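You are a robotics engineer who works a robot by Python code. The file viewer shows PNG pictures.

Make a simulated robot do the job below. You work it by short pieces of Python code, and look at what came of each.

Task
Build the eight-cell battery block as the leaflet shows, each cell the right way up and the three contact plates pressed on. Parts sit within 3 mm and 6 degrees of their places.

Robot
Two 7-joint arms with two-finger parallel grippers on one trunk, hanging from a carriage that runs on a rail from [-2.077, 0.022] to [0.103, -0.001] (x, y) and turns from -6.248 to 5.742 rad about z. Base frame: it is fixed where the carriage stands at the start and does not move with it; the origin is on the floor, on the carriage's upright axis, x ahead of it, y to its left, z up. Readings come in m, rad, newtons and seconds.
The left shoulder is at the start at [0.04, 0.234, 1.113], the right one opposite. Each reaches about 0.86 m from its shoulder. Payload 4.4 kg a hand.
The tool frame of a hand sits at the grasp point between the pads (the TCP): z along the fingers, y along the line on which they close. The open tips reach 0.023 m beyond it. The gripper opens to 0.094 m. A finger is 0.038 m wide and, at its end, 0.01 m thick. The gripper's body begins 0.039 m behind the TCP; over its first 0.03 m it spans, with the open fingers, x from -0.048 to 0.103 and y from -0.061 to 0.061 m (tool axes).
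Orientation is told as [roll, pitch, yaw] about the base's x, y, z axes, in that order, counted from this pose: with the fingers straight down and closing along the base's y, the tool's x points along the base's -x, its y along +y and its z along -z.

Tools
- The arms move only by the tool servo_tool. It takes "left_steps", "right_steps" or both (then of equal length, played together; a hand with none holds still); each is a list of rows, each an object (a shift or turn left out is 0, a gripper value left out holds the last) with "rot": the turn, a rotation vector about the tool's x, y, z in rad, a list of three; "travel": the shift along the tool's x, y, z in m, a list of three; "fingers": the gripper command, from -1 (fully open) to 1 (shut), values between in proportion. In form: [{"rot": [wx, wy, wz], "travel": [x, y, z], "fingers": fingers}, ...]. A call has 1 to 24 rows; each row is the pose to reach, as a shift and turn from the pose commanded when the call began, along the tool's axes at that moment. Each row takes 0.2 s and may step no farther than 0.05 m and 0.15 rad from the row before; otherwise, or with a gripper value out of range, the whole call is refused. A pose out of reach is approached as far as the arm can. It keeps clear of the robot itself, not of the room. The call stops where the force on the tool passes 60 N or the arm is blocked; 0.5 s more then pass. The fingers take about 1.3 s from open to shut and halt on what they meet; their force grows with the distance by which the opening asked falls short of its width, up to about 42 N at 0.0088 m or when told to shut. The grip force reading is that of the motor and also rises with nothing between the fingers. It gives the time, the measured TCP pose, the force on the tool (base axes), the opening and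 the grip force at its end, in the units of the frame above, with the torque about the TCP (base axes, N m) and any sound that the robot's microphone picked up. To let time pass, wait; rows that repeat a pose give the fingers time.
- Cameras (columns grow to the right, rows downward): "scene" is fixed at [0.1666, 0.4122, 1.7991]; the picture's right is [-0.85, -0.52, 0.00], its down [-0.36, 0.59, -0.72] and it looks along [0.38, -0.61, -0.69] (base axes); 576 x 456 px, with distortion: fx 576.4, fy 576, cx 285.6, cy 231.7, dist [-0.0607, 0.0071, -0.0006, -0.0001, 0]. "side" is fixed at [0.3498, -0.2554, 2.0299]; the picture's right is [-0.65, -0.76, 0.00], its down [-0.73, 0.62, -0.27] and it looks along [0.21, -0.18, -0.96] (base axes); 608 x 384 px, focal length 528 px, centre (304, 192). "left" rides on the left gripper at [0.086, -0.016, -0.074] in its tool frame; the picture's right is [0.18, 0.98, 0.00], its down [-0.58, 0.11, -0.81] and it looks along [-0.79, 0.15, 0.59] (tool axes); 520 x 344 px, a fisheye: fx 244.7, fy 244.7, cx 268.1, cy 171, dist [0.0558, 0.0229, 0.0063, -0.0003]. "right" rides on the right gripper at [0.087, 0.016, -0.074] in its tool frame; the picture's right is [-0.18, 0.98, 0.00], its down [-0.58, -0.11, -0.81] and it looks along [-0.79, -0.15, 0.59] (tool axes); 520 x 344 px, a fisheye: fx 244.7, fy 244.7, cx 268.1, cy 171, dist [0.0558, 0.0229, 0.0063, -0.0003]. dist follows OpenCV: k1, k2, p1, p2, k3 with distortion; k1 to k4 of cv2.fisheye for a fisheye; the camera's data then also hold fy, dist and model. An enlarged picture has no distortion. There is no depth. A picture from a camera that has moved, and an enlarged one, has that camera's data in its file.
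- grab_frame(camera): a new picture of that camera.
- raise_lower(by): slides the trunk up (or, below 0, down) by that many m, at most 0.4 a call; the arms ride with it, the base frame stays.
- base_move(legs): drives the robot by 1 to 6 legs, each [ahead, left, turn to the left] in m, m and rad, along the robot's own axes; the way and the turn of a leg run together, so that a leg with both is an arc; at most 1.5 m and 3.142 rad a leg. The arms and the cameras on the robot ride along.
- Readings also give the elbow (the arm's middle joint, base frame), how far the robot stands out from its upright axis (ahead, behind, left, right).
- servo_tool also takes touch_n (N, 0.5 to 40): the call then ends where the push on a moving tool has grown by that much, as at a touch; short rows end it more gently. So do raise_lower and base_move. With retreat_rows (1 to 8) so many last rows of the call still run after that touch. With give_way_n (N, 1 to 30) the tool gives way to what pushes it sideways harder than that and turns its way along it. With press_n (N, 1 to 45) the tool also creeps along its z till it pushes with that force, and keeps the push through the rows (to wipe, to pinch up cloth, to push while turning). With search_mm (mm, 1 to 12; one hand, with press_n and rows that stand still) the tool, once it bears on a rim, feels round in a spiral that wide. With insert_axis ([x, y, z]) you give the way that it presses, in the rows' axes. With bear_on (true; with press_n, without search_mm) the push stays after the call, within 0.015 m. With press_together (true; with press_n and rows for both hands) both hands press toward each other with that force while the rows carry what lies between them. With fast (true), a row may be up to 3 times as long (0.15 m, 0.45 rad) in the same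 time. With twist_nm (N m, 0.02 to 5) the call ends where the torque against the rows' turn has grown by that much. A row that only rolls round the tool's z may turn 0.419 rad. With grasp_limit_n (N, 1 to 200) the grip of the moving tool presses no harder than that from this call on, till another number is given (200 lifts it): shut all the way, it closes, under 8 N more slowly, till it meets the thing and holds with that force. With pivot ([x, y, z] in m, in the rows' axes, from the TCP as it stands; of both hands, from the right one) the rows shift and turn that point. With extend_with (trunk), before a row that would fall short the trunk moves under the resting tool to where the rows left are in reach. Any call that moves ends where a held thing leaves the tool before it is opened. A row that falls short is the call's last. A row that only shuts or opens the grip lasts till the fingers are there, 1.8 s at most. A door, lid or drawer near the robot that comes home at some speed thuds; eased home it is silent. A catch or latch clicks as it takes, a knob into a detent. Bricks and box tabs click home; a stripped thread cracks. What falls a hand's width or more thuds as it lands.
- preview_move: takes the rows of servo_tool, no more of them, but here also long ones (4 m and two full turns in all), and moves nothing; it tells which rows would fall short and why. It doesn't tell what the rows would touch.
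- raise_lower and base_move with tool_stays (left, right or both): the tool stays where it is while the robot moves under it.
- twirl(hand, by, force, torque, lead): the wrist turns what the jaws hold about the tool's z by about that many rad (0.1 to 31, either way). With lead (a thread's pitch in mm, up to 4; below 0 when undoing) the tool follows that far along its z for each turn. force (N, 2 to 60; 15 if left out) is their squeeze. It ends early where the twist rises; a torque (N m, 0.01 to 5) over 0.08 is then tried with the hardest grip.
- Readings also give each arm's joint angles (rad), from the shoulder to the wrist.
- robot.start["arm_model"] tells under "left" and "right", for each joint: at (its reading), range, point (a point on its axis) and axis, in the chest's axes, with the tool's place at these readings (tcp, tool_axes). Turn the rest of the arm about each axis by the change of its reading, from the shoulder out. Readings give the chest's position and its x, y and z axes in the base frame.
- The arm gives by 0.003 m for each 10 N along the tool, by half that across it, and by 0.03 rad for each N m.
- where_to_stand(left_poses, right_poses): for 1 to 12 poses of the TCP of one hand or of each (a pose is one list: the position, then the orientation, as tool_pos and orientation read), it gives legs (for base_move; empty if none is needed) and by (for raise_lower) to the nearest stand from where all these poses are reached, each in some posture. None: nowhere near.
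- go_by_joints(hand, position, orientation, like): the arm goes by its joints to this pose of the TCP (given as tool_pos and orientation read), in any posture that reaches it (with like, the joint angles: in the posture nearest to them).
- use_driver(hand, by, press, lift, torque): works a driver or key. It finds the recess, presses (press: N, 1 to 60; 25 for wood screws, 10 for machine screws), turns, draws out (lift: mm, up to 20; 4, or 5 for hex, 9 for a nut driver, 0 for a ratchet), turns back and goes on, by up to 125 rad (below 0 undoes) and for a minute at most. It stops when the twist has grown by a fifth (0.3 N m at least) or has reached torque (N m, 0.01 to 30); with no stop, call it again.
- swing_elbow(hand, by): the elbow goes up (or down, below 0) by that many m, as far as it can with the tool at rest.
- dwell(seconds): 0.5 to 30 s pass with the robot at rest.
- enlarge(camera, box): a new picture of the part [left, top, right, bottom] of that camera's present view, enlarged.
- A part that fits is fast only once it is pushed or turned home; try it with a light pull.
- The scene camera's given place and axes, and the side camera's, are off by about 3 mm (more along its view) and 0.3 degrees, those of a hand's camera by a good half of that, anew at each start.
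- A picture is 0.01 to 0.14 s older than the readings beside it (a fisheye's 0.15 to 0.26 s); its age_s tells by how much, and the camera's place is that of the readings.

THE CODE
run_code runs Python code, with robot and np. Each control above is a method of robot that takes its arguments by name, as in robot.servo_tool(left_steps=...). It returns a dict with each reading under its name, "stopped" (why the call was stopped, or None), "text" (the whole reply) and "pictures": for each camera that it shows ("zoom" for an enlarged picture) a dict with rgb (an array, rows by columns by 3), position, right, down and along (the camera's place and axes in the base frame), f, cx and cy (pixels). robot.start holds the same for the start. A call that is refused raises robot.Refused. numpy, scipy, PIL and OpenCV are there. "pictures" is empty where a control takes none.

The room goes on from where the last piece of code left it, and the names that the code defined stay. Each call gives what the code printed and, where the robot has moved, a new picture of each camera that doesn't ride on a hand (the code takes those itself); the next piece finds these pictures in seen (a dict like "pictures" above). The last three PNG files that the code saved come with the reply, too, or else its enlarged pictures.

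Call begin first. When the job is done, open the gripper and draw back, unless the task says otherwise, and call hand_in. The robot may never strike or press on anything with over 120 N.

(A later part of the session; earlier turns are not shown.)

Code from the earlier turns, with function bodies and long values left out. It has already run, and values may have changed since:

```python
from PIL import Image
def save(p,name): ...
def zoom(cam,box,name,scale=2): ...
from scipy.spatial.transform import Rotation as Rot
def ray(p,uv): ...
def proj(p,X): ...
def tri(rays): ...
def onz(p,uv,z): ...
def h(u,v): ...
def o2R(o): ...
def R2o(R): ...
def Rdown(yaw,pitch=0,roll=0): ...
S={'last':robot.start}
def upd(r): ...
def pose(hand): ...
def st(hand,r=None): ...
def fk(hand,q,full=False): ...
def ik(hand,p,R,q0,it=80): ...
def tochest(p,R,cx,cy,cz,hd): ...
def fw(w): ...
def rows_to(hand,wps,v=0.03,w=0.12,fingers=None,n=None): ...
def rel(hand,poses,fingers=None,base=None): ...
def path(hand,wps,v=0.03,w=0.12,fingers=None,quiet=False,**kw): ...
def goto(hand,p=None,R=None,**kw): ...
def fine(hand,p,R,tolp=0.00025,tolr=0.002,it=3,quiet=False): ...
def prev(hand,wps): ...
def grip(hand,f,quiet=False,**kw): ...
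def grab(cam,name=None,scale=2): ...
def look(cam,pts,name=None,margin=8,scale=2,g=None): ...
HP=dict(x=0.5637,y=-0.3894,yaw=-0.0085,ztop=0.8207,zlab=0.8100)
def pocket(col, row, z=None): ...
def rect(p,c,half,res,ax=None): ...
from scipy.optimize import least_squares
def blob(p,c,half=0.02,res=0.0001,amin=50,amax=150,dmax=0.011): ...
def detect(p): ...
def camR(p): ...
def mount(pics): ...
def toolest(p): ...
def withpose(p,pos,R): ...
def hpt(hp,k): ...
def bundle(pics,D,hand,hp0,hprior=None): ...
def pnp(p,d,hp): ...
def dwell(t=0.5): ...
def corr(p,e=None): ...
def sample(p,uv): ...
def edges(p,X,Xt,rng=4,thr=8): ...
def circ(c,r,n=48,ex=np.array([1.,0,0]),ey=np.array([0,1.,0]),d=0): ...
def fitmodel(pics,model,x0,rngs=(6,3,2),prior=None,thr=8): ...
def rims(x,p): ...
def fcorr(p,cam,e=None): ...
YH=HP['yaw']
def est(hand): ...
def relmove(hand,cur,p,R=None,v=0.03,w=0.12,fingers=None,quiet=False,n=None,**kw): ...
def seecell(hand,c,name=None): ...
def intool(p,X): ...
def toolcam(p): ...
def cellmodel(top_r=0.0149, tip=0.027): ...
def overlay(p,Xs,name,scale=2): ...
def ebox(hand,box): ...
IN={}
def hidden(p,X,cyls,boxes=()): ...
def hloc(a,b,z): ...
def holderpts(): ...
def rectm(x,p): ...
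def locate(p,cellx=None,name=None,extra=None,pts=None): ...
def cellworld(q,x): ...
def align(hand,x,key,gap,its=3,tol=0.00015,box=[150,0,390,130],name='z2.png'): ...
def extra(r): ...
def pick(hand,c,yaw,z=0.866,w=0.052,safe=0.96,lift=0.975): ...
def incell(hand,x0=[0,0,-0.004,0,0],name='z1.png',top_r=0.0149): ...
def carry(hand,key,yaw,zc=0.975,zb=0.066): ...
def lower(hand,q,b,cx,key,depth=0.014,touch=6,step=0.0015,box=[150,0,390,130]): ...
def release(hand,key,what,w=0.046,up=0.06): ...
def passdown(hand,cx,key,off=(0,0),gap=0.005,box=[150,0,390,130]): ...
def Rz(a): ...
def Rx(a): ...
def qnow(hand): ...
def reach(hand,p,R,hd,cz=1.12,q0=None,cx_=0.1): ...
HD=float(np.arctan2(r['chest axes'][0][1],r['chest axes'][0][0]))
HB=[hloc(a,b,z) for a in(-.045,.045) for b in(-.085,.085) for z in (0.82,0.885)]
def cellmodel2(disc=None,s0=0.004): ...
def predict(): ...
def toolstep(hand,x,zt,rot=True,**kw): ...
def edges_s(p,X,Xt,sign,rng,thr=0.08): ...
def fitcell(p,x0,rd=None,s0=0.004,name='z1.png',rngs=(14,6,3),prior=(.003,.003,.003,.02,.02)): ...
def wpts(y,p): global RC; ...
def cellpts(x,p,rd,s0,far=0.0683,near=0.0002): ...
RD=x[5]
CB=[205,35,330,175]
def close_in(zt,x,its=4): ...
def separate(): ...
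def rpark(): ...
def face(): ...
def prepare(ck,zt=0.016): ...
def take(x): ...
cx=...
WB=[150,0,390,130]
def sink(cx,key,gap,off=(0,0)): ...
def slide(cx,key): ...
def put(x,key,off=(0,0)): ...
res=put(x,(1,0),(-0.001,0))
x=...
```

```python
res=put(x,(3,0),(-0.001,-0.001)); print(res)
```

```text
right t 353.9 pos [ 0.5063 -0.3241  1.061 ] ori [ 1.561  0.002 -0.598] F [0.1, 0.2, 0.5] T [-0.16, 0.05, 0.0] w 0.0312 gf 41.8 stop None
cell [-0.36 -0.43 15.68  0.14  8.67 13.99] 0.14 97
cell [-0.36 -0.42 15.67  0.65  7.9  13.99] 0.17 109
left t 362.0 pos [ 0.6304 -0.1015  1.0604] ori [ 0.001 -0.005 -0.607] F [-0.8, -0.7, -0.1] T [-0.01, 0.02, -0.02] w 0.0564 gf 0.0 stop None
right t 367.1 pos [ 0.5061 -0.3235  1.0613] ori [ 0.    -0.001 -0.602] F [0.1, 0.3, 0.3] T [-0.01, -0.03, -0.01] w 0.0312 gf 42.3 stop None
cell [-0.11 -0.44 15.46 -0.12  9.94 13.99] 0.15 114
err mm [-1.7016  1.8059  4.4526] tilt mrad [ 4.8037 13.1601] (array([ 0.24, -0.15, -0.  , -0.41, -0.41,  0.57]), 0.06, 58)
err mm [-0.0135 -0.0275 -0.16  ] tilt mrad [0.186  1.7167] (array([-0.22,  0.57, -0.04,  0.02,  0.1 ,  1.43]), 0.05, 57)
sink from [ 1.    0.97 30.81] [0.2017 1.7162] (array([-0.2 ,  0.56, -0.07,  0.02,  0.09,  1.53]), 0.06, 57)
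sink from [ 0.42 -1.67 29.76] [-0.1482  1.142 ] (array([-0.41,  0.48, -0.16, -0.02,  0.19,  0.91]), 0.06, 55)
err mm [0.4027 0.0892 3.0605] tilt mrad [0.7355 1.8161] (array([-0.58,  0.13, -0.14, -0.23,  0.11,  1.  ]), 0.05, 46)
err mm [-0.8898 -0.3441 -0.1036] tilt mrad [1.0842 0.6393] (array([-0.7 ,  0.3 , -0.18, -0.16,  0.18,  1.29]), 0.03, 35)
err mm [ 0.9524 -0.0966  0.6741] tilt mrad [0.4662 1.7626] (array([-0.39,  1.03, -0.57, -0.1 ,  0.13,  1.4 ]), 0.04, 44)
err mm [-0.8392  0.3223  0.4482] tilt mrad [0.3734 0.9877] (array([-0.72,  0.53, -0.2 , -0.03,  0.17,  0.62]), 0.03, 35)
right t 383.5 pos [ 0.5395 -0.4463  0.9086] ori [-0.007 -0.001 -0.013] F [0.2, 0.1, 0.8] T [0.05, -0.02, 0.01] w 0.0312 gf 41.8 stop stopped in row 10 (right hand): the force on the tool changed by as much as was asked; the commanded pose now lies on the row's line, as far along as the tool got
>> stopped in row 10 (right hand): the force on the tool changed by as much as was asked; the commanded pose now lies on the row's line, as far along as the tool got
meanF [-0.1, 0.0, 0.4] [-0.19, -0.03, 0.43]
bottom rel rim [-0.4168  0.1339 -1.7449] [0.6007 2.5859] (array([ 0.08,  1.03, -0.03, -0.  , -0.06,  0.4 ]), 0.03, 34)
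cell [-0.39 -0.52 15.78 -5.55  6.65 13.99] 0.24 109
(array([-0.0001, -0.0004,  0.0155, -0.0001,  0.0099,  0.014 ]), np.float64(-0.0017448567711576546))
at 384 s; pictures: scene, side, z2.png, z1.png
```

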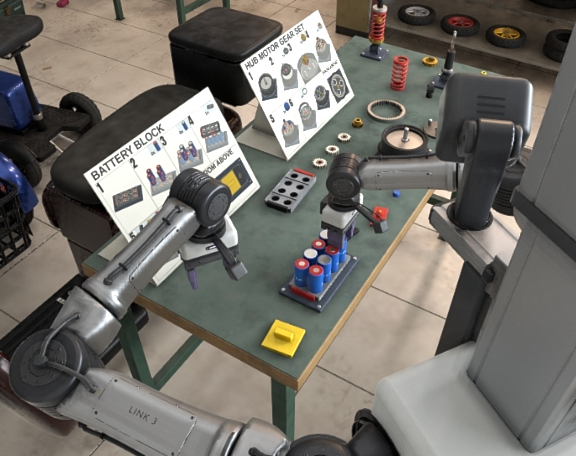

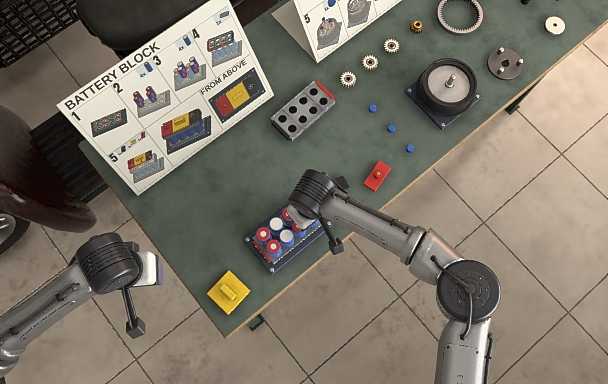

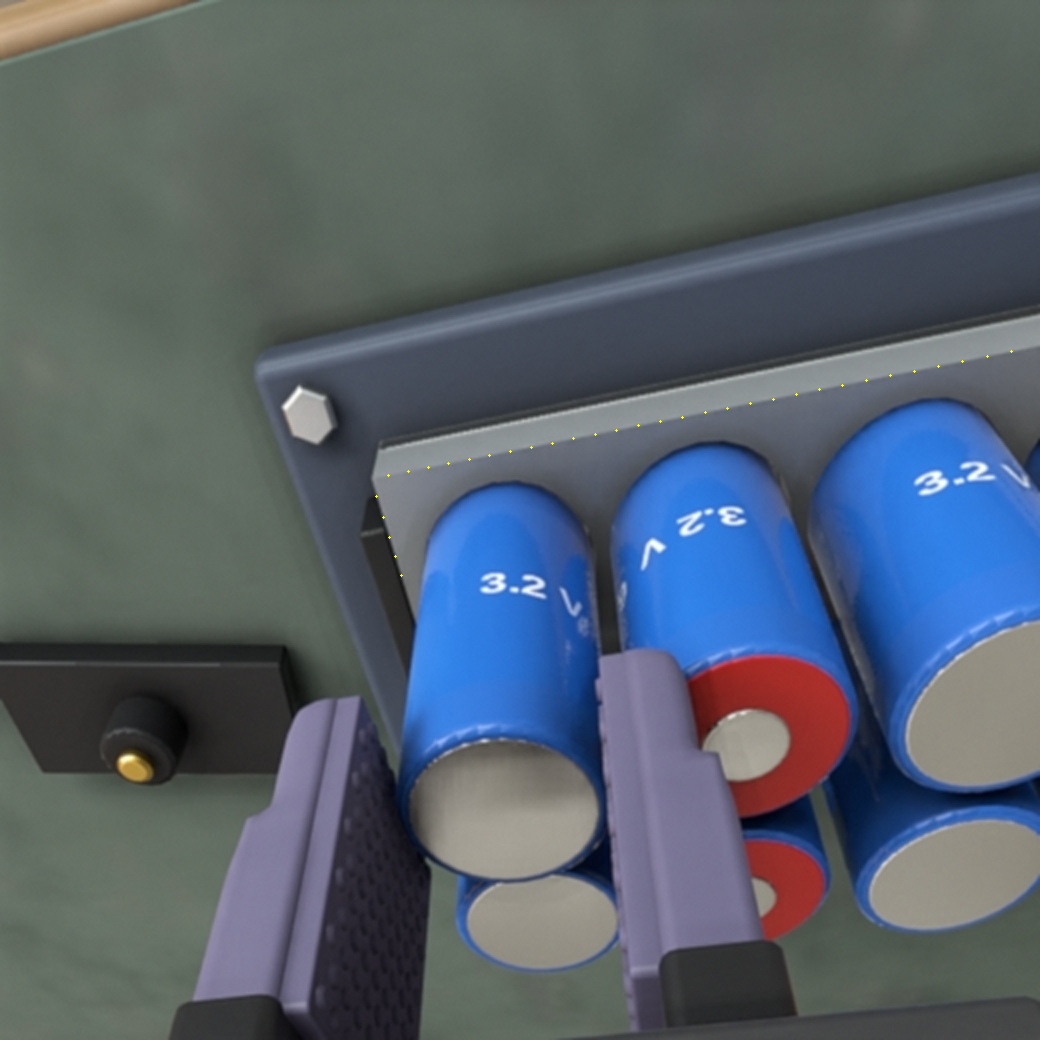

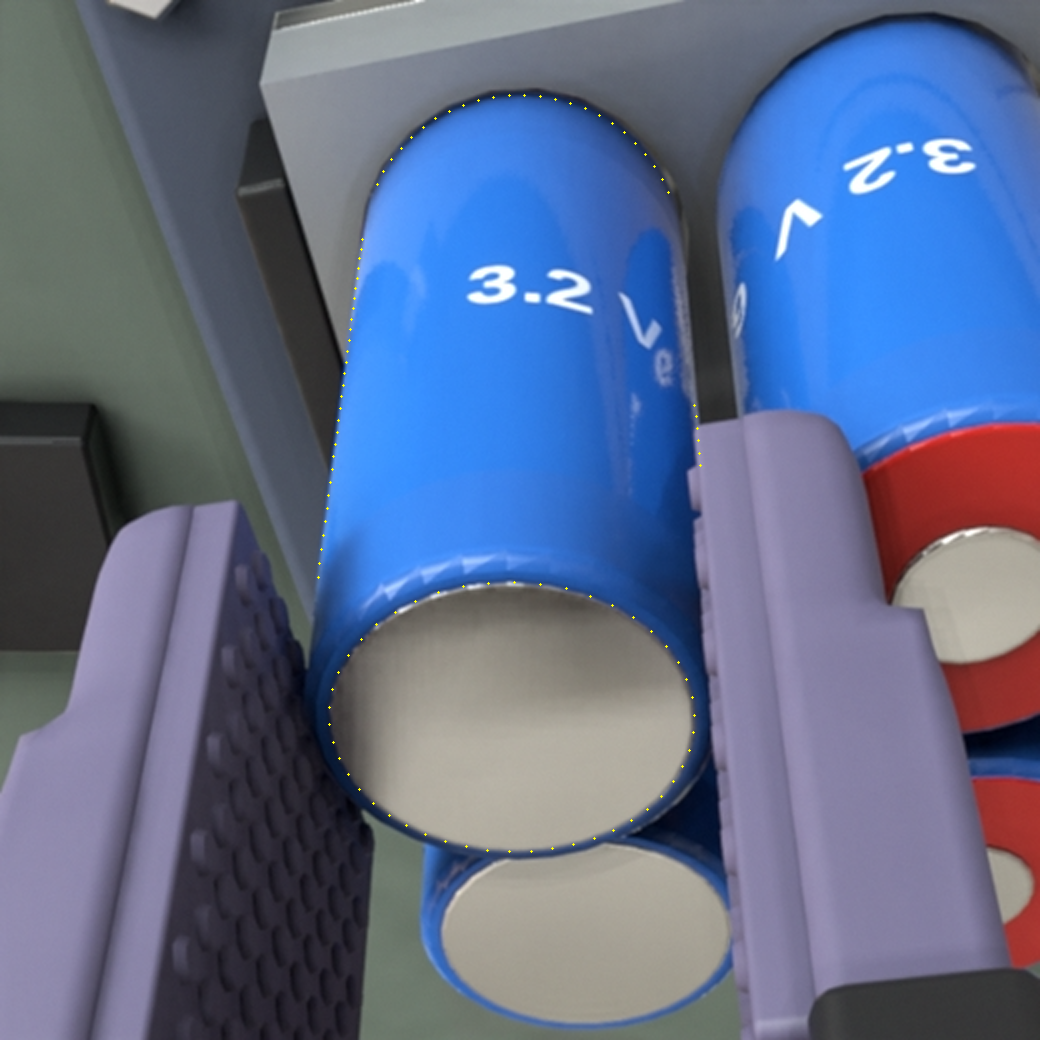

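```python
ok=slide(res[0],(3,0)); print(ok)
```

```text
right t 385.4 pos [ 0.5395 -0.4464  0.9086] ori [-0.007 -0.001 -0.013] F [-1.0, -0.2, 2.4] T [0.09, 0.03, 0.01] w 0.0351 gf 0.2 stop None
cell [ -0.97  -0.63  24.18 -19.9   -3.5   13.99] 0.36 100
seated? [  2.2269  -1.2712 -11.2441] [20.3635 -9.4906]
True
at 386 s; pictures: scene, side, z3.png, z2.png
```

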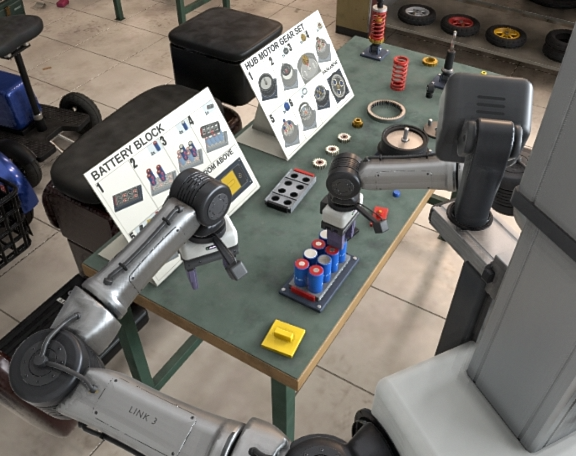

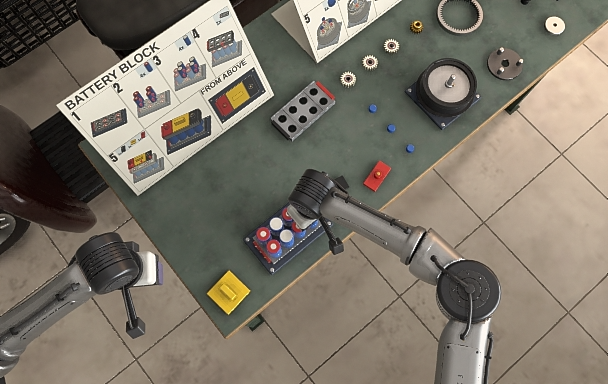

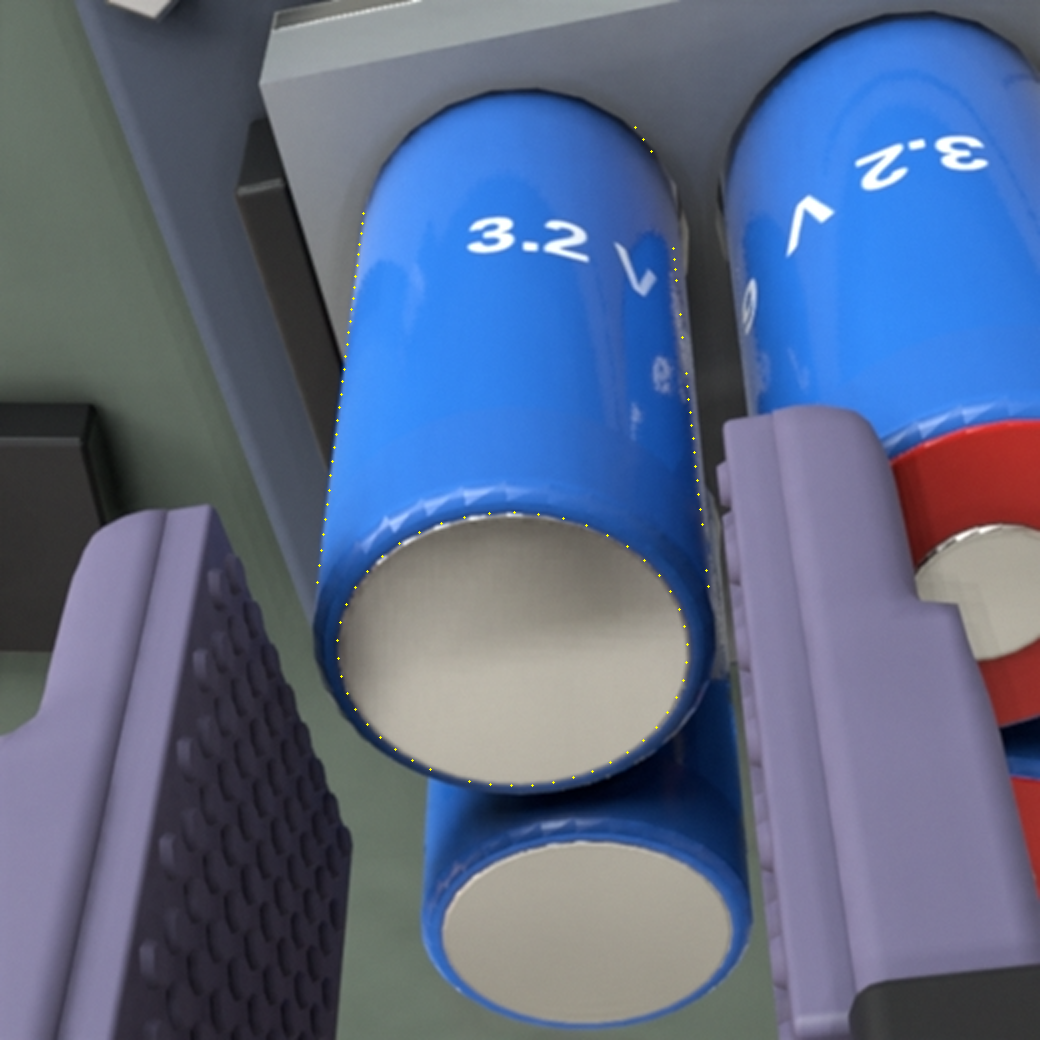

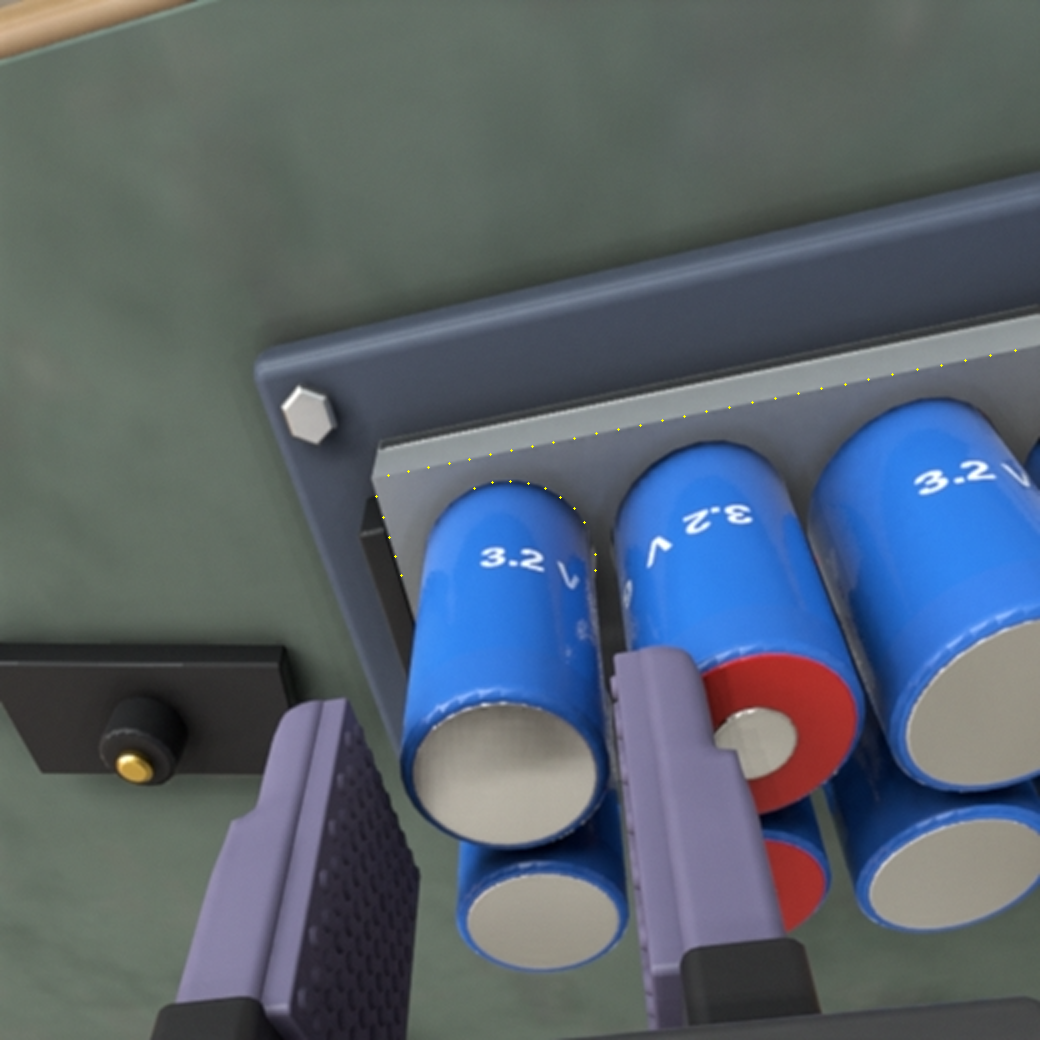

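```python
p0,_=pose('right')
path('right',[(p0+[0,0,0.02],None)],v=0.007,quiet=True)
views=[]
for p_,yaw in [([0.53,-0.39,0.99],0.0),([0.545,-0.43,1.0],0.9),([0.55,-0.36,1.0],-0.8)]:
    r=goto('right',p_,Rdown(yaw),fingers=-1); extra(r); dwell(0.8)
    views.append(locate(look('right',HB),None,'z1.png')); print(views[-1]['fit'])
def topfit(views,key,z0=0.8835):
    up=IN[key]=='red up'; rd=0.01469 if up else 0.014; dz=-0.00094 if up else -0.0002
    y=pocket(*key,z0)
    for rng in (5,2):
        ob=[]
        for p_ in views:
            X=circ(y+[0,0,dz],rd);Xt=circ(y+[0,0,dz],rd,d=0.02);B=proj(p_,circ(y+[0,0,dz],rd+0.001))
            ob.append(edges_s(p_,X,Xt,lambda U,N:np.sign(((B-U)*N).sum(1)),rng))
        f=lambda y:np.concatenate([((proj(p_,circ(y+[0,0,dz],rd))-U)*N).sum(1)[ok] for p_,(U,N,ok) in zip(views,ob)])
        s_=least_squares(f,y,x_scale=1e-3,loss='cauchy',f_scale=0.4); y=s_.x
    return y
TOP={}
for key in sorted(IN):
    TOP[key]=topfit(views,key); print(key,IN[key],np.round((TOP[key]-pocket(*key,0.8835))*1000,2))
Image.fromarray(np.hstack([v['rgb'] for v in views])).save('z1.png')
pf1=zoom('scene',[255,160,325,220],'z2.png'); pf2=zoom('side',[262,72,345,147],'z3.png')
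```

```text
right t 388.5 pos [ 0.5298 -0.3905  0.989 ] ori [-0.001  0.001  0.008] F [0.8, -0.1, -0.5] T [-0.02, -0.04, -0.03] w 0.0938 gf 0.0 stop None
(array([ 2.78,  0.29,  0.54,  0.38, -0.13, -0.12]), 0.03, 48)
right t 391.4 pos [ 0.545  -0.4285  1.0012] ori [0.005 0.002 0.897] F [1.1, -0.9, 0.4] T [-0.01, 0.0, -0.03] w 0.0938 gf 0.0 stop None
(array([ 1.71,  0.36,  0.17,  0.44, -0.24,  0.94]), 0.03, 59)
right t 395.5 pos [ 0.5504 -0.3596  0.9997] ori [ 0.001 -0.003 -0.806] F [-0.5, 1.0, -0.3] T [0.04, 0.0, 0.01] w 0.0938 gf 0.0 stop None
(array([ 0.78,  0.15, -0.01, -0.36, -0.1 ,  0.71]), 0.05, 54)
(0, 0) red up [1.06 0.37 0.46]
(0, 1) red up [1.07 0.18 0.33]
(1, 0) red down [ 0.89 -0.12  0.73]
(1, 1) red down [ 0.46 -0.25  0.54]
(2, 0) red up [ 1.31  0.25 -0.04]
(2, 1) red up [ 1.64 -0.46  0.14]
(3, 0) red down [ 1.02 -0.35  0.17]
(3, 1) red down [ 1.74 -0.19  0.45]
at 396 s; pictures: scene, side, z1.png, z2.png, z3.png
```

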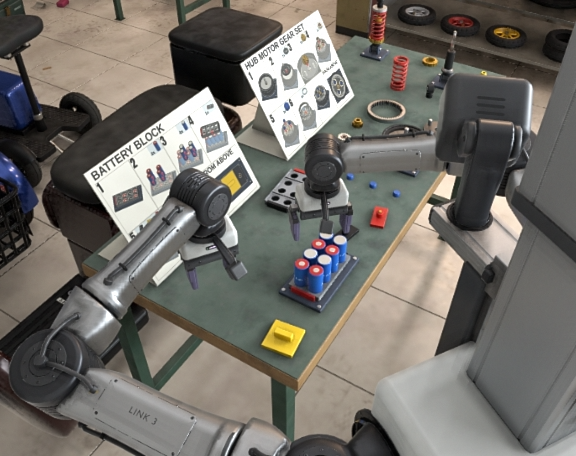

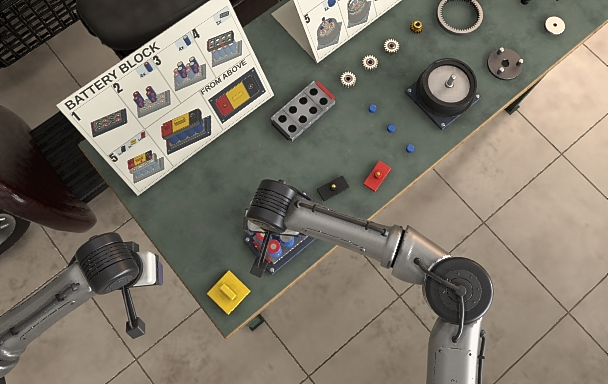

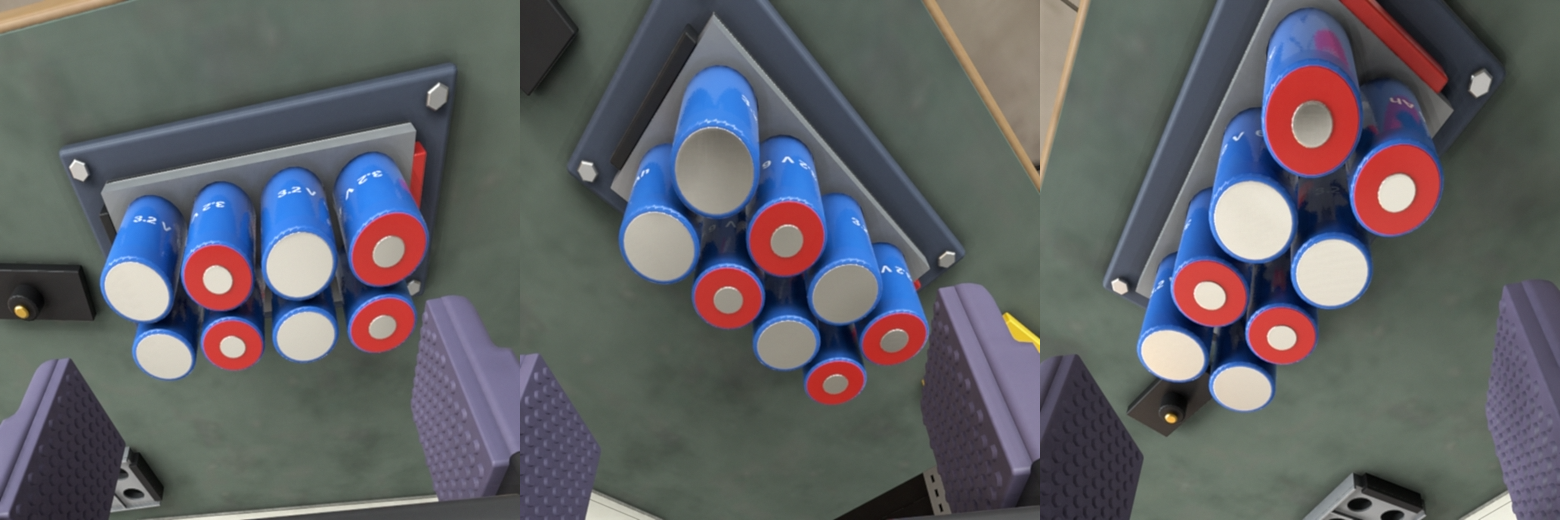

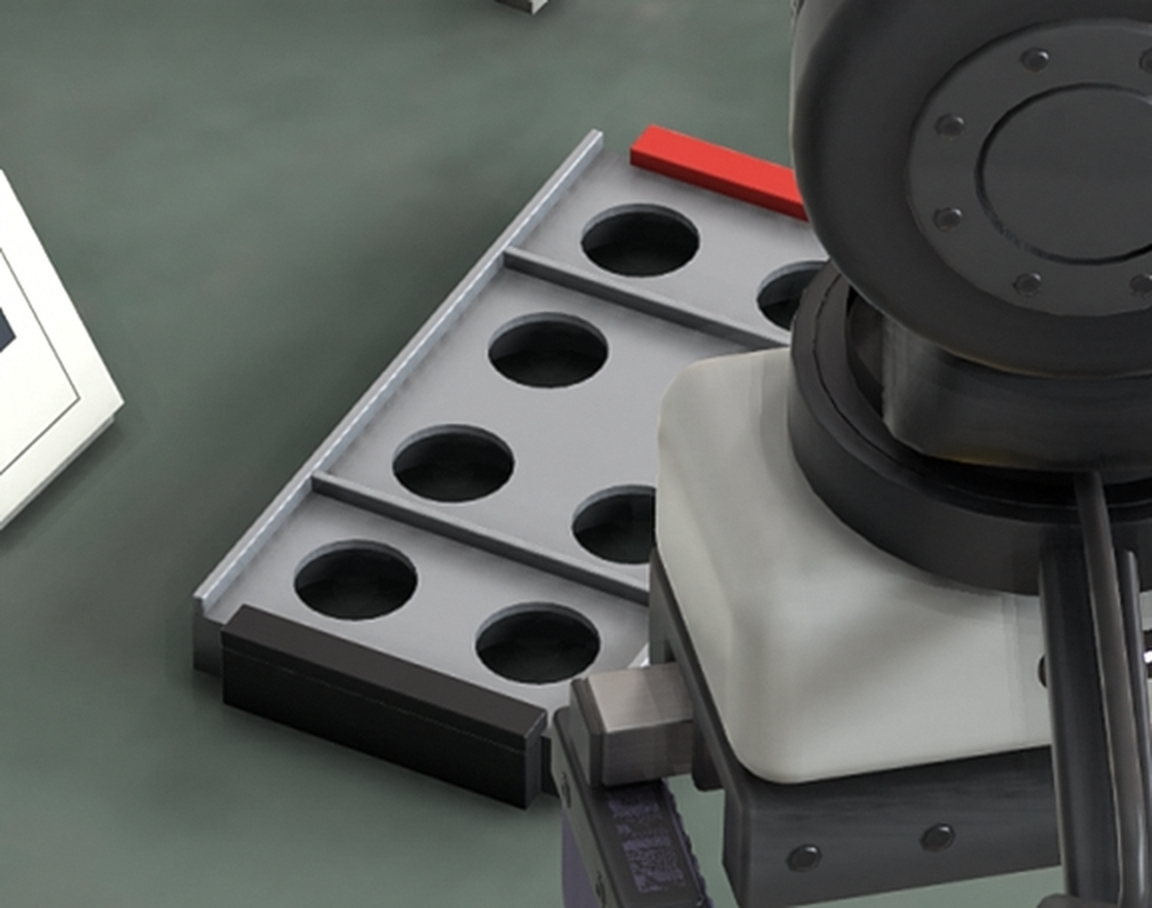

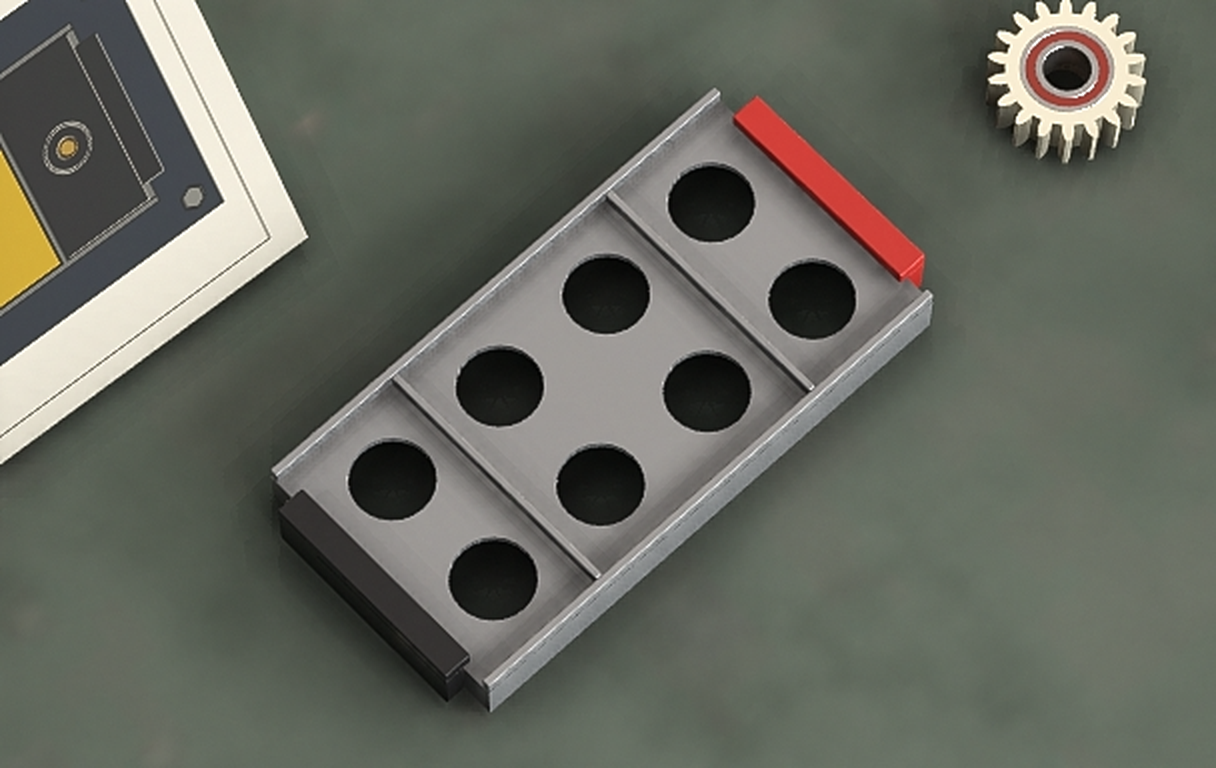

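```python
def fholes(fp,z=None):
    # frame pose x,y,z(top plate),yaw ; local +b points to the red tab
    c,s=np.cos(fp[3]),np.sin(fp[3])
    return [np.array([fp[0]+c*a-s*b,fp[1]+s*a+c*b,fp[2]]) for b in(0.054,0.018,-0.018,-0.054) for a in(-0.018,0.018)]
def fmodel(y,p):
    hs=fholes(y); return np.vstack([circ(c,y[4],24) for c in hs]),np.vstack([circ(c,y[4],24,d=0.02) for c in hs])
pfs=[fcorr(pf1,'scene'),fcorr(pf2,'side')]
FP,res_,n=fitmodel(pfs,fmodel,[0.7734,-0.6176,0.8125,np.pi+0.053,0.011],rngs=(6,3,2)); print(FP,res_,n)
for hd in (0.3,0.45,0.665):
    for cz in (1.13,1.05,1.0):
        for yaw in (FP[3]-np.pi/2,FP[3]-1.5*np.pi):
            q_,e=reach('right',[FP[0],FP[1],0.826],Rdown(yaw),hd,cz,q0=[1.36,0.99,-1.513,1.143,1.511,-1.414,0.169+yaw]); print(hd,cz,round(yaw,2),np.round(q_,2),round(e,4))
print(robot.where_to_stand(right_poses=[[FP[0],FP[1],0.826,0,0,-1.52]])['text'])
print(robot.where_to_stand(right_poses=[[FP[0],FP[1]+0.02,0.826,0,0,-1.52]])['text'])
```

```text
[ 0.7731 -0.618   0.8116  3.1993  0.0108] 0.26075420745883393 335
0.3 1.13 1.63 [ 1.24  0.93 -1.43  0.08  1.69 -1.36 -2.21] 0.0074
0.3 1.13 -1.51 [ 1.3   0.92 -2.48  0.1  -0.45  1.31 -2.23] 0.0072
0.3 1.05 1.63 [ 1.4   1.1  -1.48  0.41  1.6  -1.47 -2.03] 0.0001
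0.3 1.05 -1.51 [ 1.67  1.05 -2.47  0.41 -0.79  1.33 -2.1 ] 0.0001
0.3 1.0 1.63 [ 1.51  1.14 -1.48  0.47  1.53 -1.56 -2.  ] 0.0
0.3 1.0 -1.51 [ 1.83  1.07 -2.51  0.47 -0.87  1.39 -2.06] 0.0002
0.45 1.13 1.63 [ 1.1   1.28 -1.51  0.44  1.88 -1.29 -2.07] 0.0001
0.45 1.13 -1.51 [-1.13  1.84  0.15  0.77 -0.69  0.99 -2.03] 0.0303
0.45 1.05 1.63 [ 1.32  1.4  -1.49  0.63  1.69 -1.43 -1.96] 0.0001
0.45 1.05 -1.51 [-1.13  2.06 -0.4   0.63  0.01  1.14 -2.3 ] 0.0002
0.45 1.0 1.63 [ 1.45  1.43 -1.45  0.66  1.56 -1.56 -1.94] 0.0001
0.45 1.0 -1.51 [-1.13  2.21 -0.84  0.66  0.5   1.24 -2.46] 0.0
0.665 1.13 1.63 [ 1.13  1.57 -2.05  0.56  2.41 -1.13 -2.17] 0.0
0.665 1.13 -1.51 [-1.13  1.68 -0.2   0.56 -0.27  1.07 -2.29] 0.0002
0.665 1.05 1.63 [ 1.33  1.72 -1.72  0.71  1.9  -1.34 -2.01] 0.0002
0.665 1.05 -1.51 [-1.13  1.97 -1.09  0.71  0.73  1.19 -2.62] 0.0001
0.665 1.0 1.63 [ 1.37  1.75 -1.53  0.74  1.71 -1.49 -1.98] 0.0001
0.665 1.0 -1.51 [-0.99  2.02 -1.26  0.74  0.74  1.25 -2.64] 0.0
legs: None
by: None
legs: None
by: None
at 396 s; pictures: scene, side
```

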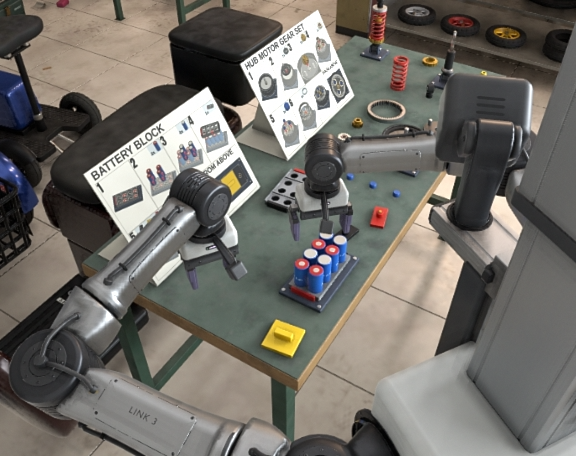

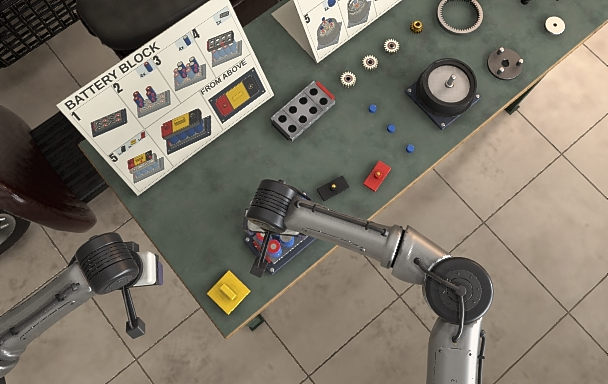

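```python
def rf(a,l,z): return np.array([0.1,0,0])+Rz(HD)@[a,l,0]+[0,0,z]
goto('left',rf(0.36,0.33,1.13),Rdown(HD))
goto('right',rf(0.46,-0.25,1.10),Rdown(HD))
print(S['last']['stands out'])
r=upd(robot.base_move(legs=[[0,0,1.15]])); extra(r)
HD=float(np.arctan2(r['chest axes'][0][1],r['chest axes'][0][0])); print(HD)
r=upd(robot.raise_lower(by=1.075-r['chest position'][2])); print(r['text'])
YF=FP[3]-1.5*np.pi
prev('right',[([0.66,-0.52,1.0],Rdown(-0.6)),([FP[0],FP[1],0.92],Rdown(YF)),([FP[0],FP[1],0.826],Rdown(YF))])
```

```text
left t 398.1 pos [0.5838 0.0715 1.1315] ori [ 0.    -0.003 -0.6  ] F [0.1, 0.0, -0.6] T [0.0, 0.03, 0.01] w 0.0564 gf 0.0 stop None
right t 400.4 pos [ 0.3388 -0.4669  1.1012] ori [ 0.    -0.005 -0.596] F [0.0, -0.5, 0.2] T [-0.03, 0.01, 0.04] w 0.0938 gf 0.0 stop None
[0.513, 0.094, 0.654, 0.588]
0.5336455818276032
t: 404.8
left_tool_pos: [0.2414, 0.4691, 1.0685]
left_orientation: [0.004, -0.002, 0.531]
left_ft_force: [-0.5, 0.1, 0.2]
left_torque: [0.01, -0.02, -0.01]
left_gripper_width: 0.0564
left_gripper_force: 0.1
left_joint angles: [1.737, 1.246, -1.237, 2.224, 1.923, -1.923, 1.049]
left_elbow: [-0.0349, 0.588, 1.1093]
right_tool_pos: [0.6245, 0.0177, 1.0393]
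right_orientation: [0.0, -0.004, 0.534]
right_ft_force: [-0.6, -0.5, -0.5]
right_torque: [0.0, -0.02, -0.03]
right_gripper_width: 0.0938
right_gripper_force: 0.0
right_joint angles: [1.963, 0.927, -1.7, 1.977, 1.855, -1.648, 1.044]
right_elbow: [0.5956, -0.3068, 1.1676]
trunk travel left (down, up): [-0.212, 0.558]
robot x, y, heading: [0.1003, -0.0015, 0.538]
stands out: [0.513, 0.094, 0.654, 0.587]
chest position: [0.0992, -0.0001, 1.0754]
chest axes: [[0.8615, 0.5077, 0.0002], [-0.5077, 0.8615, 0.0001], [-0.0002, -0.0002, 1.0]]
every row is in reach
at 405 s; pictures: scene, side
```

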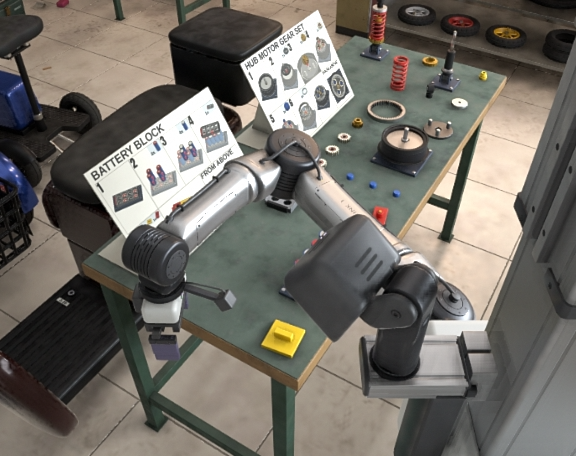

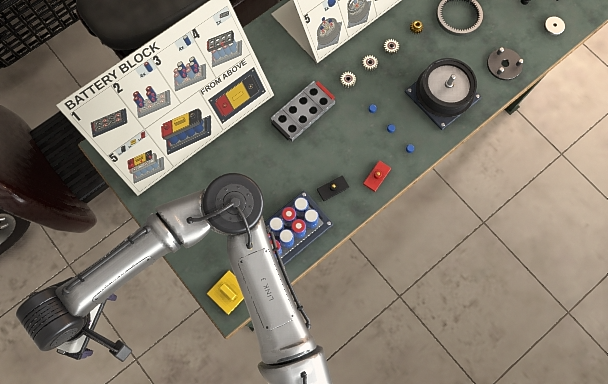

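```python
r=path('right',[([0.66,-0.52,1.0],Rdown(-0.6)),([FP[0]-0.005,FP[1]+0.03,0.93],Rdown(YF))]); extra(r); r=dwell(0.8); print(r['right_joint angles'],r['right_elbow'],r['chest position'])
FB=lambda fp:[np.array(c)+[dx,dy,0] for c in fholes(fp) for dx in(-.025,.025) for dy in (-.025,.025)]
v1=corr(look('right',FB(FP),None,margin=2))
y,res_,n=fitmodel([v1],fmodel,FP,rngs=(10,4,2),prior=[.003,.003,.001,.02,.0003]); print(y,res_,n)
overlay(v1,[proj(v1,fmodel(y,v1)[0])],'z1.png')
```

```text
right t 411.9 pos [ 0.7711 -0.5884  0.9285] ori [-0.001  0.005 -1.51 ] F [-0.1, 0.2, -0.9] T [-0.04, 0.05, 0.05] w 0.0938 gf 0.0 stop None
[1.41, 1.618, -1.379, 0.901, 1.562, -1.6, 1.326] [0.4563, -0.5005, 1.0803] [0.1003, -0.0013, 1.0757]
[ 0.7739 -0.6176  0.8137  3.199   0.0108] 0.08616480177360879 192
at 413 s; pictures: scene, side, z1.png
```

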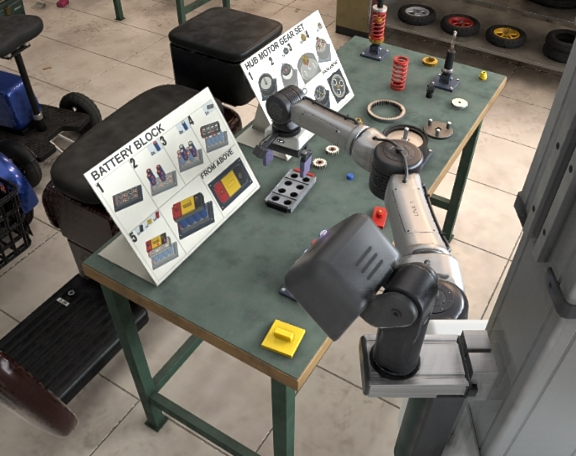

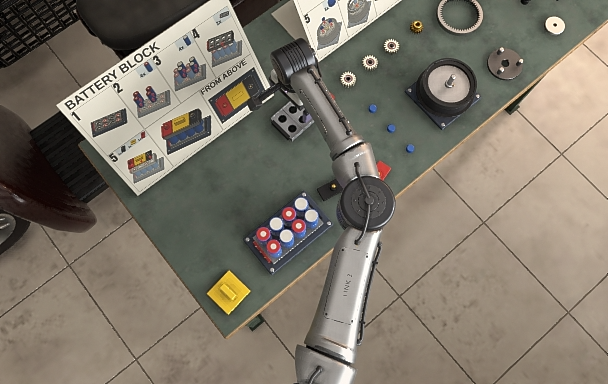

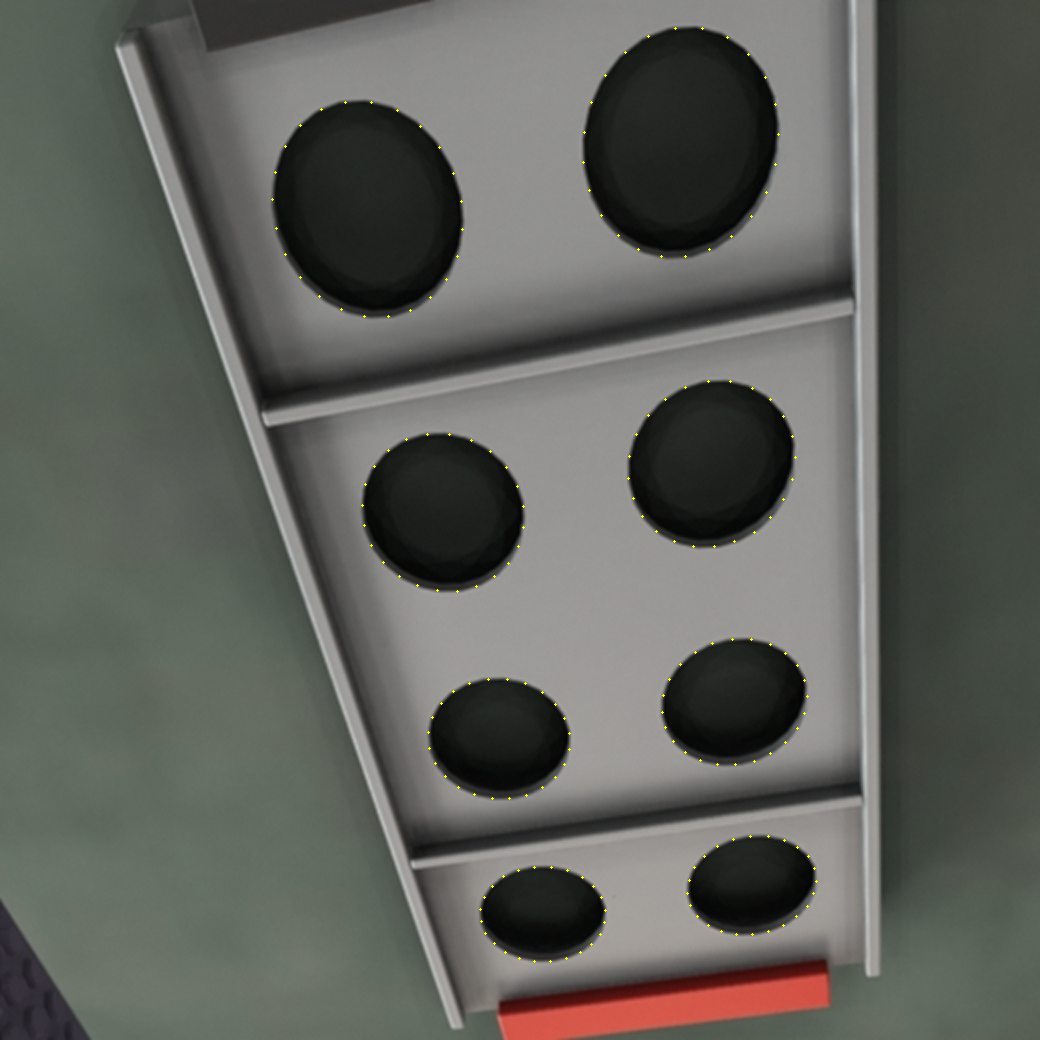

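```python
def fitframe(p,x0,name='z1.png',prior=(.004,.004,.003,.02,.02,.02),rngs=(10,4,2),quiet=False):
    """frame pose in the tool frame: x = centre of top plate (3), rotvec(3) from the nominal (long axis = -tool x toward red)"""
    q=toolcam(p); x=np.array(x0,float); xi=x.copy(); w=S['last'][p['cam']+'_gripper_width']/2
    loc=[];loct=[]
    for a in(0.054,0.018,-0.018,-0.054):
        for b in(-0.018,0.018):
            for ph in np.linspace(-1.9,1.9,24):
                loc.append([a+0.011*np.cos(ph),b+0.011*np.sin(ph),0]); loct.append([a+0.011*np.cos(ph+.02),b+0.011*np.sin(ph+.02),0])
    loc=np.array(loc);loct=np.array(loct)
    W=lambda x,L:x[:3]+L@Rot.from_rotvec(x[3:6]).as_matrix().T
    I=(np.zeros(3),np.eye(3))
    bx=[(I,np.array([-0.021,w-0.001,-0.04]),np.array([0.021,w+0.017,0.025])),(I,np.array([-0.021,-w-0.017,-0.04]),np.array([0.021,-w+0.001,0.025])),(I,np.array([-0.05,-0.065,-0.1]),np.array([0.035,0.065,-0.036]))]
    uv=proj(q,W(x,loc)); ok=~hidden(q,W(x,loc),[],bx)&(uv>8).all(1)&(uv<512).all(1); loc,loct=loc[ok],loct[ok]
    for rng in rngs:
        U,N,g=edges(q,W(x,loc),W(x,loct),rng,8)
        f=lambda y:np.r_[((proj(q,W(y,loc))-U)*N).sum(1)[g],(y-xi)/np.array(prior)*0.3]
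        s=least_squares(f,x,x_scale=1e-3,loss='cauchy',f_scale=0.4); x=s.x
    if name: overlay(q,[proj(q,W(x,loc[g]))],name)
    if not quiet: print('frame in tool',np.round(x*1000,2),round(float(np.median(np.abs(s.fun))),2),int(g.sum()))
    return x
FP[:4]=[0.7737,-0.6177,0.8130,3.199]; YF=FP[3]-1.5*np.pi
def fpred():
    pt,Rt=pose('right'); return np.r_[Rt.T@(FP[:3]-pt),Rot.from_matrix(Rt.T@Rdown(YF)).as_rotvec()]
r=goto('right',[FP[0],FP[1],0.855],Rdown(YF),v=0.015,touch_n=6); extra(r); dwell(0.8)
FBX=[160,0,380,200]
xf=fitframe(ebox('right',FBX),fpred()); print(fpred()*1000)
if not r['stopped'] and np.abs(xf[:2]).max()<0.005:
    r=relmove('right',(np.zeros(3),np.eye(3)),[xf[0],xf[1]+0.0004,xf[2]-0.0130],Rot.from_rotvec(xf[3:]).as_matrix(),v=0.005,touch_n=5); extra(r); dwell(0.8)
    xf=fitframe(ebox('right',FBX),fpred(),'z2.png'); print(fpred()*1000)
    zoom('scene',[255,150,325,220],'z3.png')
```

```text
right t 416.2 pos [ 0.7721 -0.6178  0.8538] ori [ 0.006 -0.003 -1.519] F [1.4, 0.0, 0.1] T [0.0, -0.02, 0.01] w 0.0938 gf 0.0 stop None
frame in tool [-0.08 -0.6  42.16  0.58  0.76 -5.45] 0.26 177
[ 0.1394  1.3582 40.8086  5.9916  3.0168 -5.602 ]
right t 418.6 pos [ 0.7723 -0.6179  0.8267] ori [ 0.006 -0.003 -1.521] F [0.5, 0.3, 0.7] T [0.02, 0.01, 0.02] w 0.0938 gf 0.1 stop None
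frame in tool [-0.92  0.58 13.22  1.22  1.07 -5.45] 0.25 140
[ 0.1741  1.2252 13.9071  5.9916  3.0168 -5.602 ]
at 419 s; pictures: scene, side, z1.png, z2.png, z3.png
```

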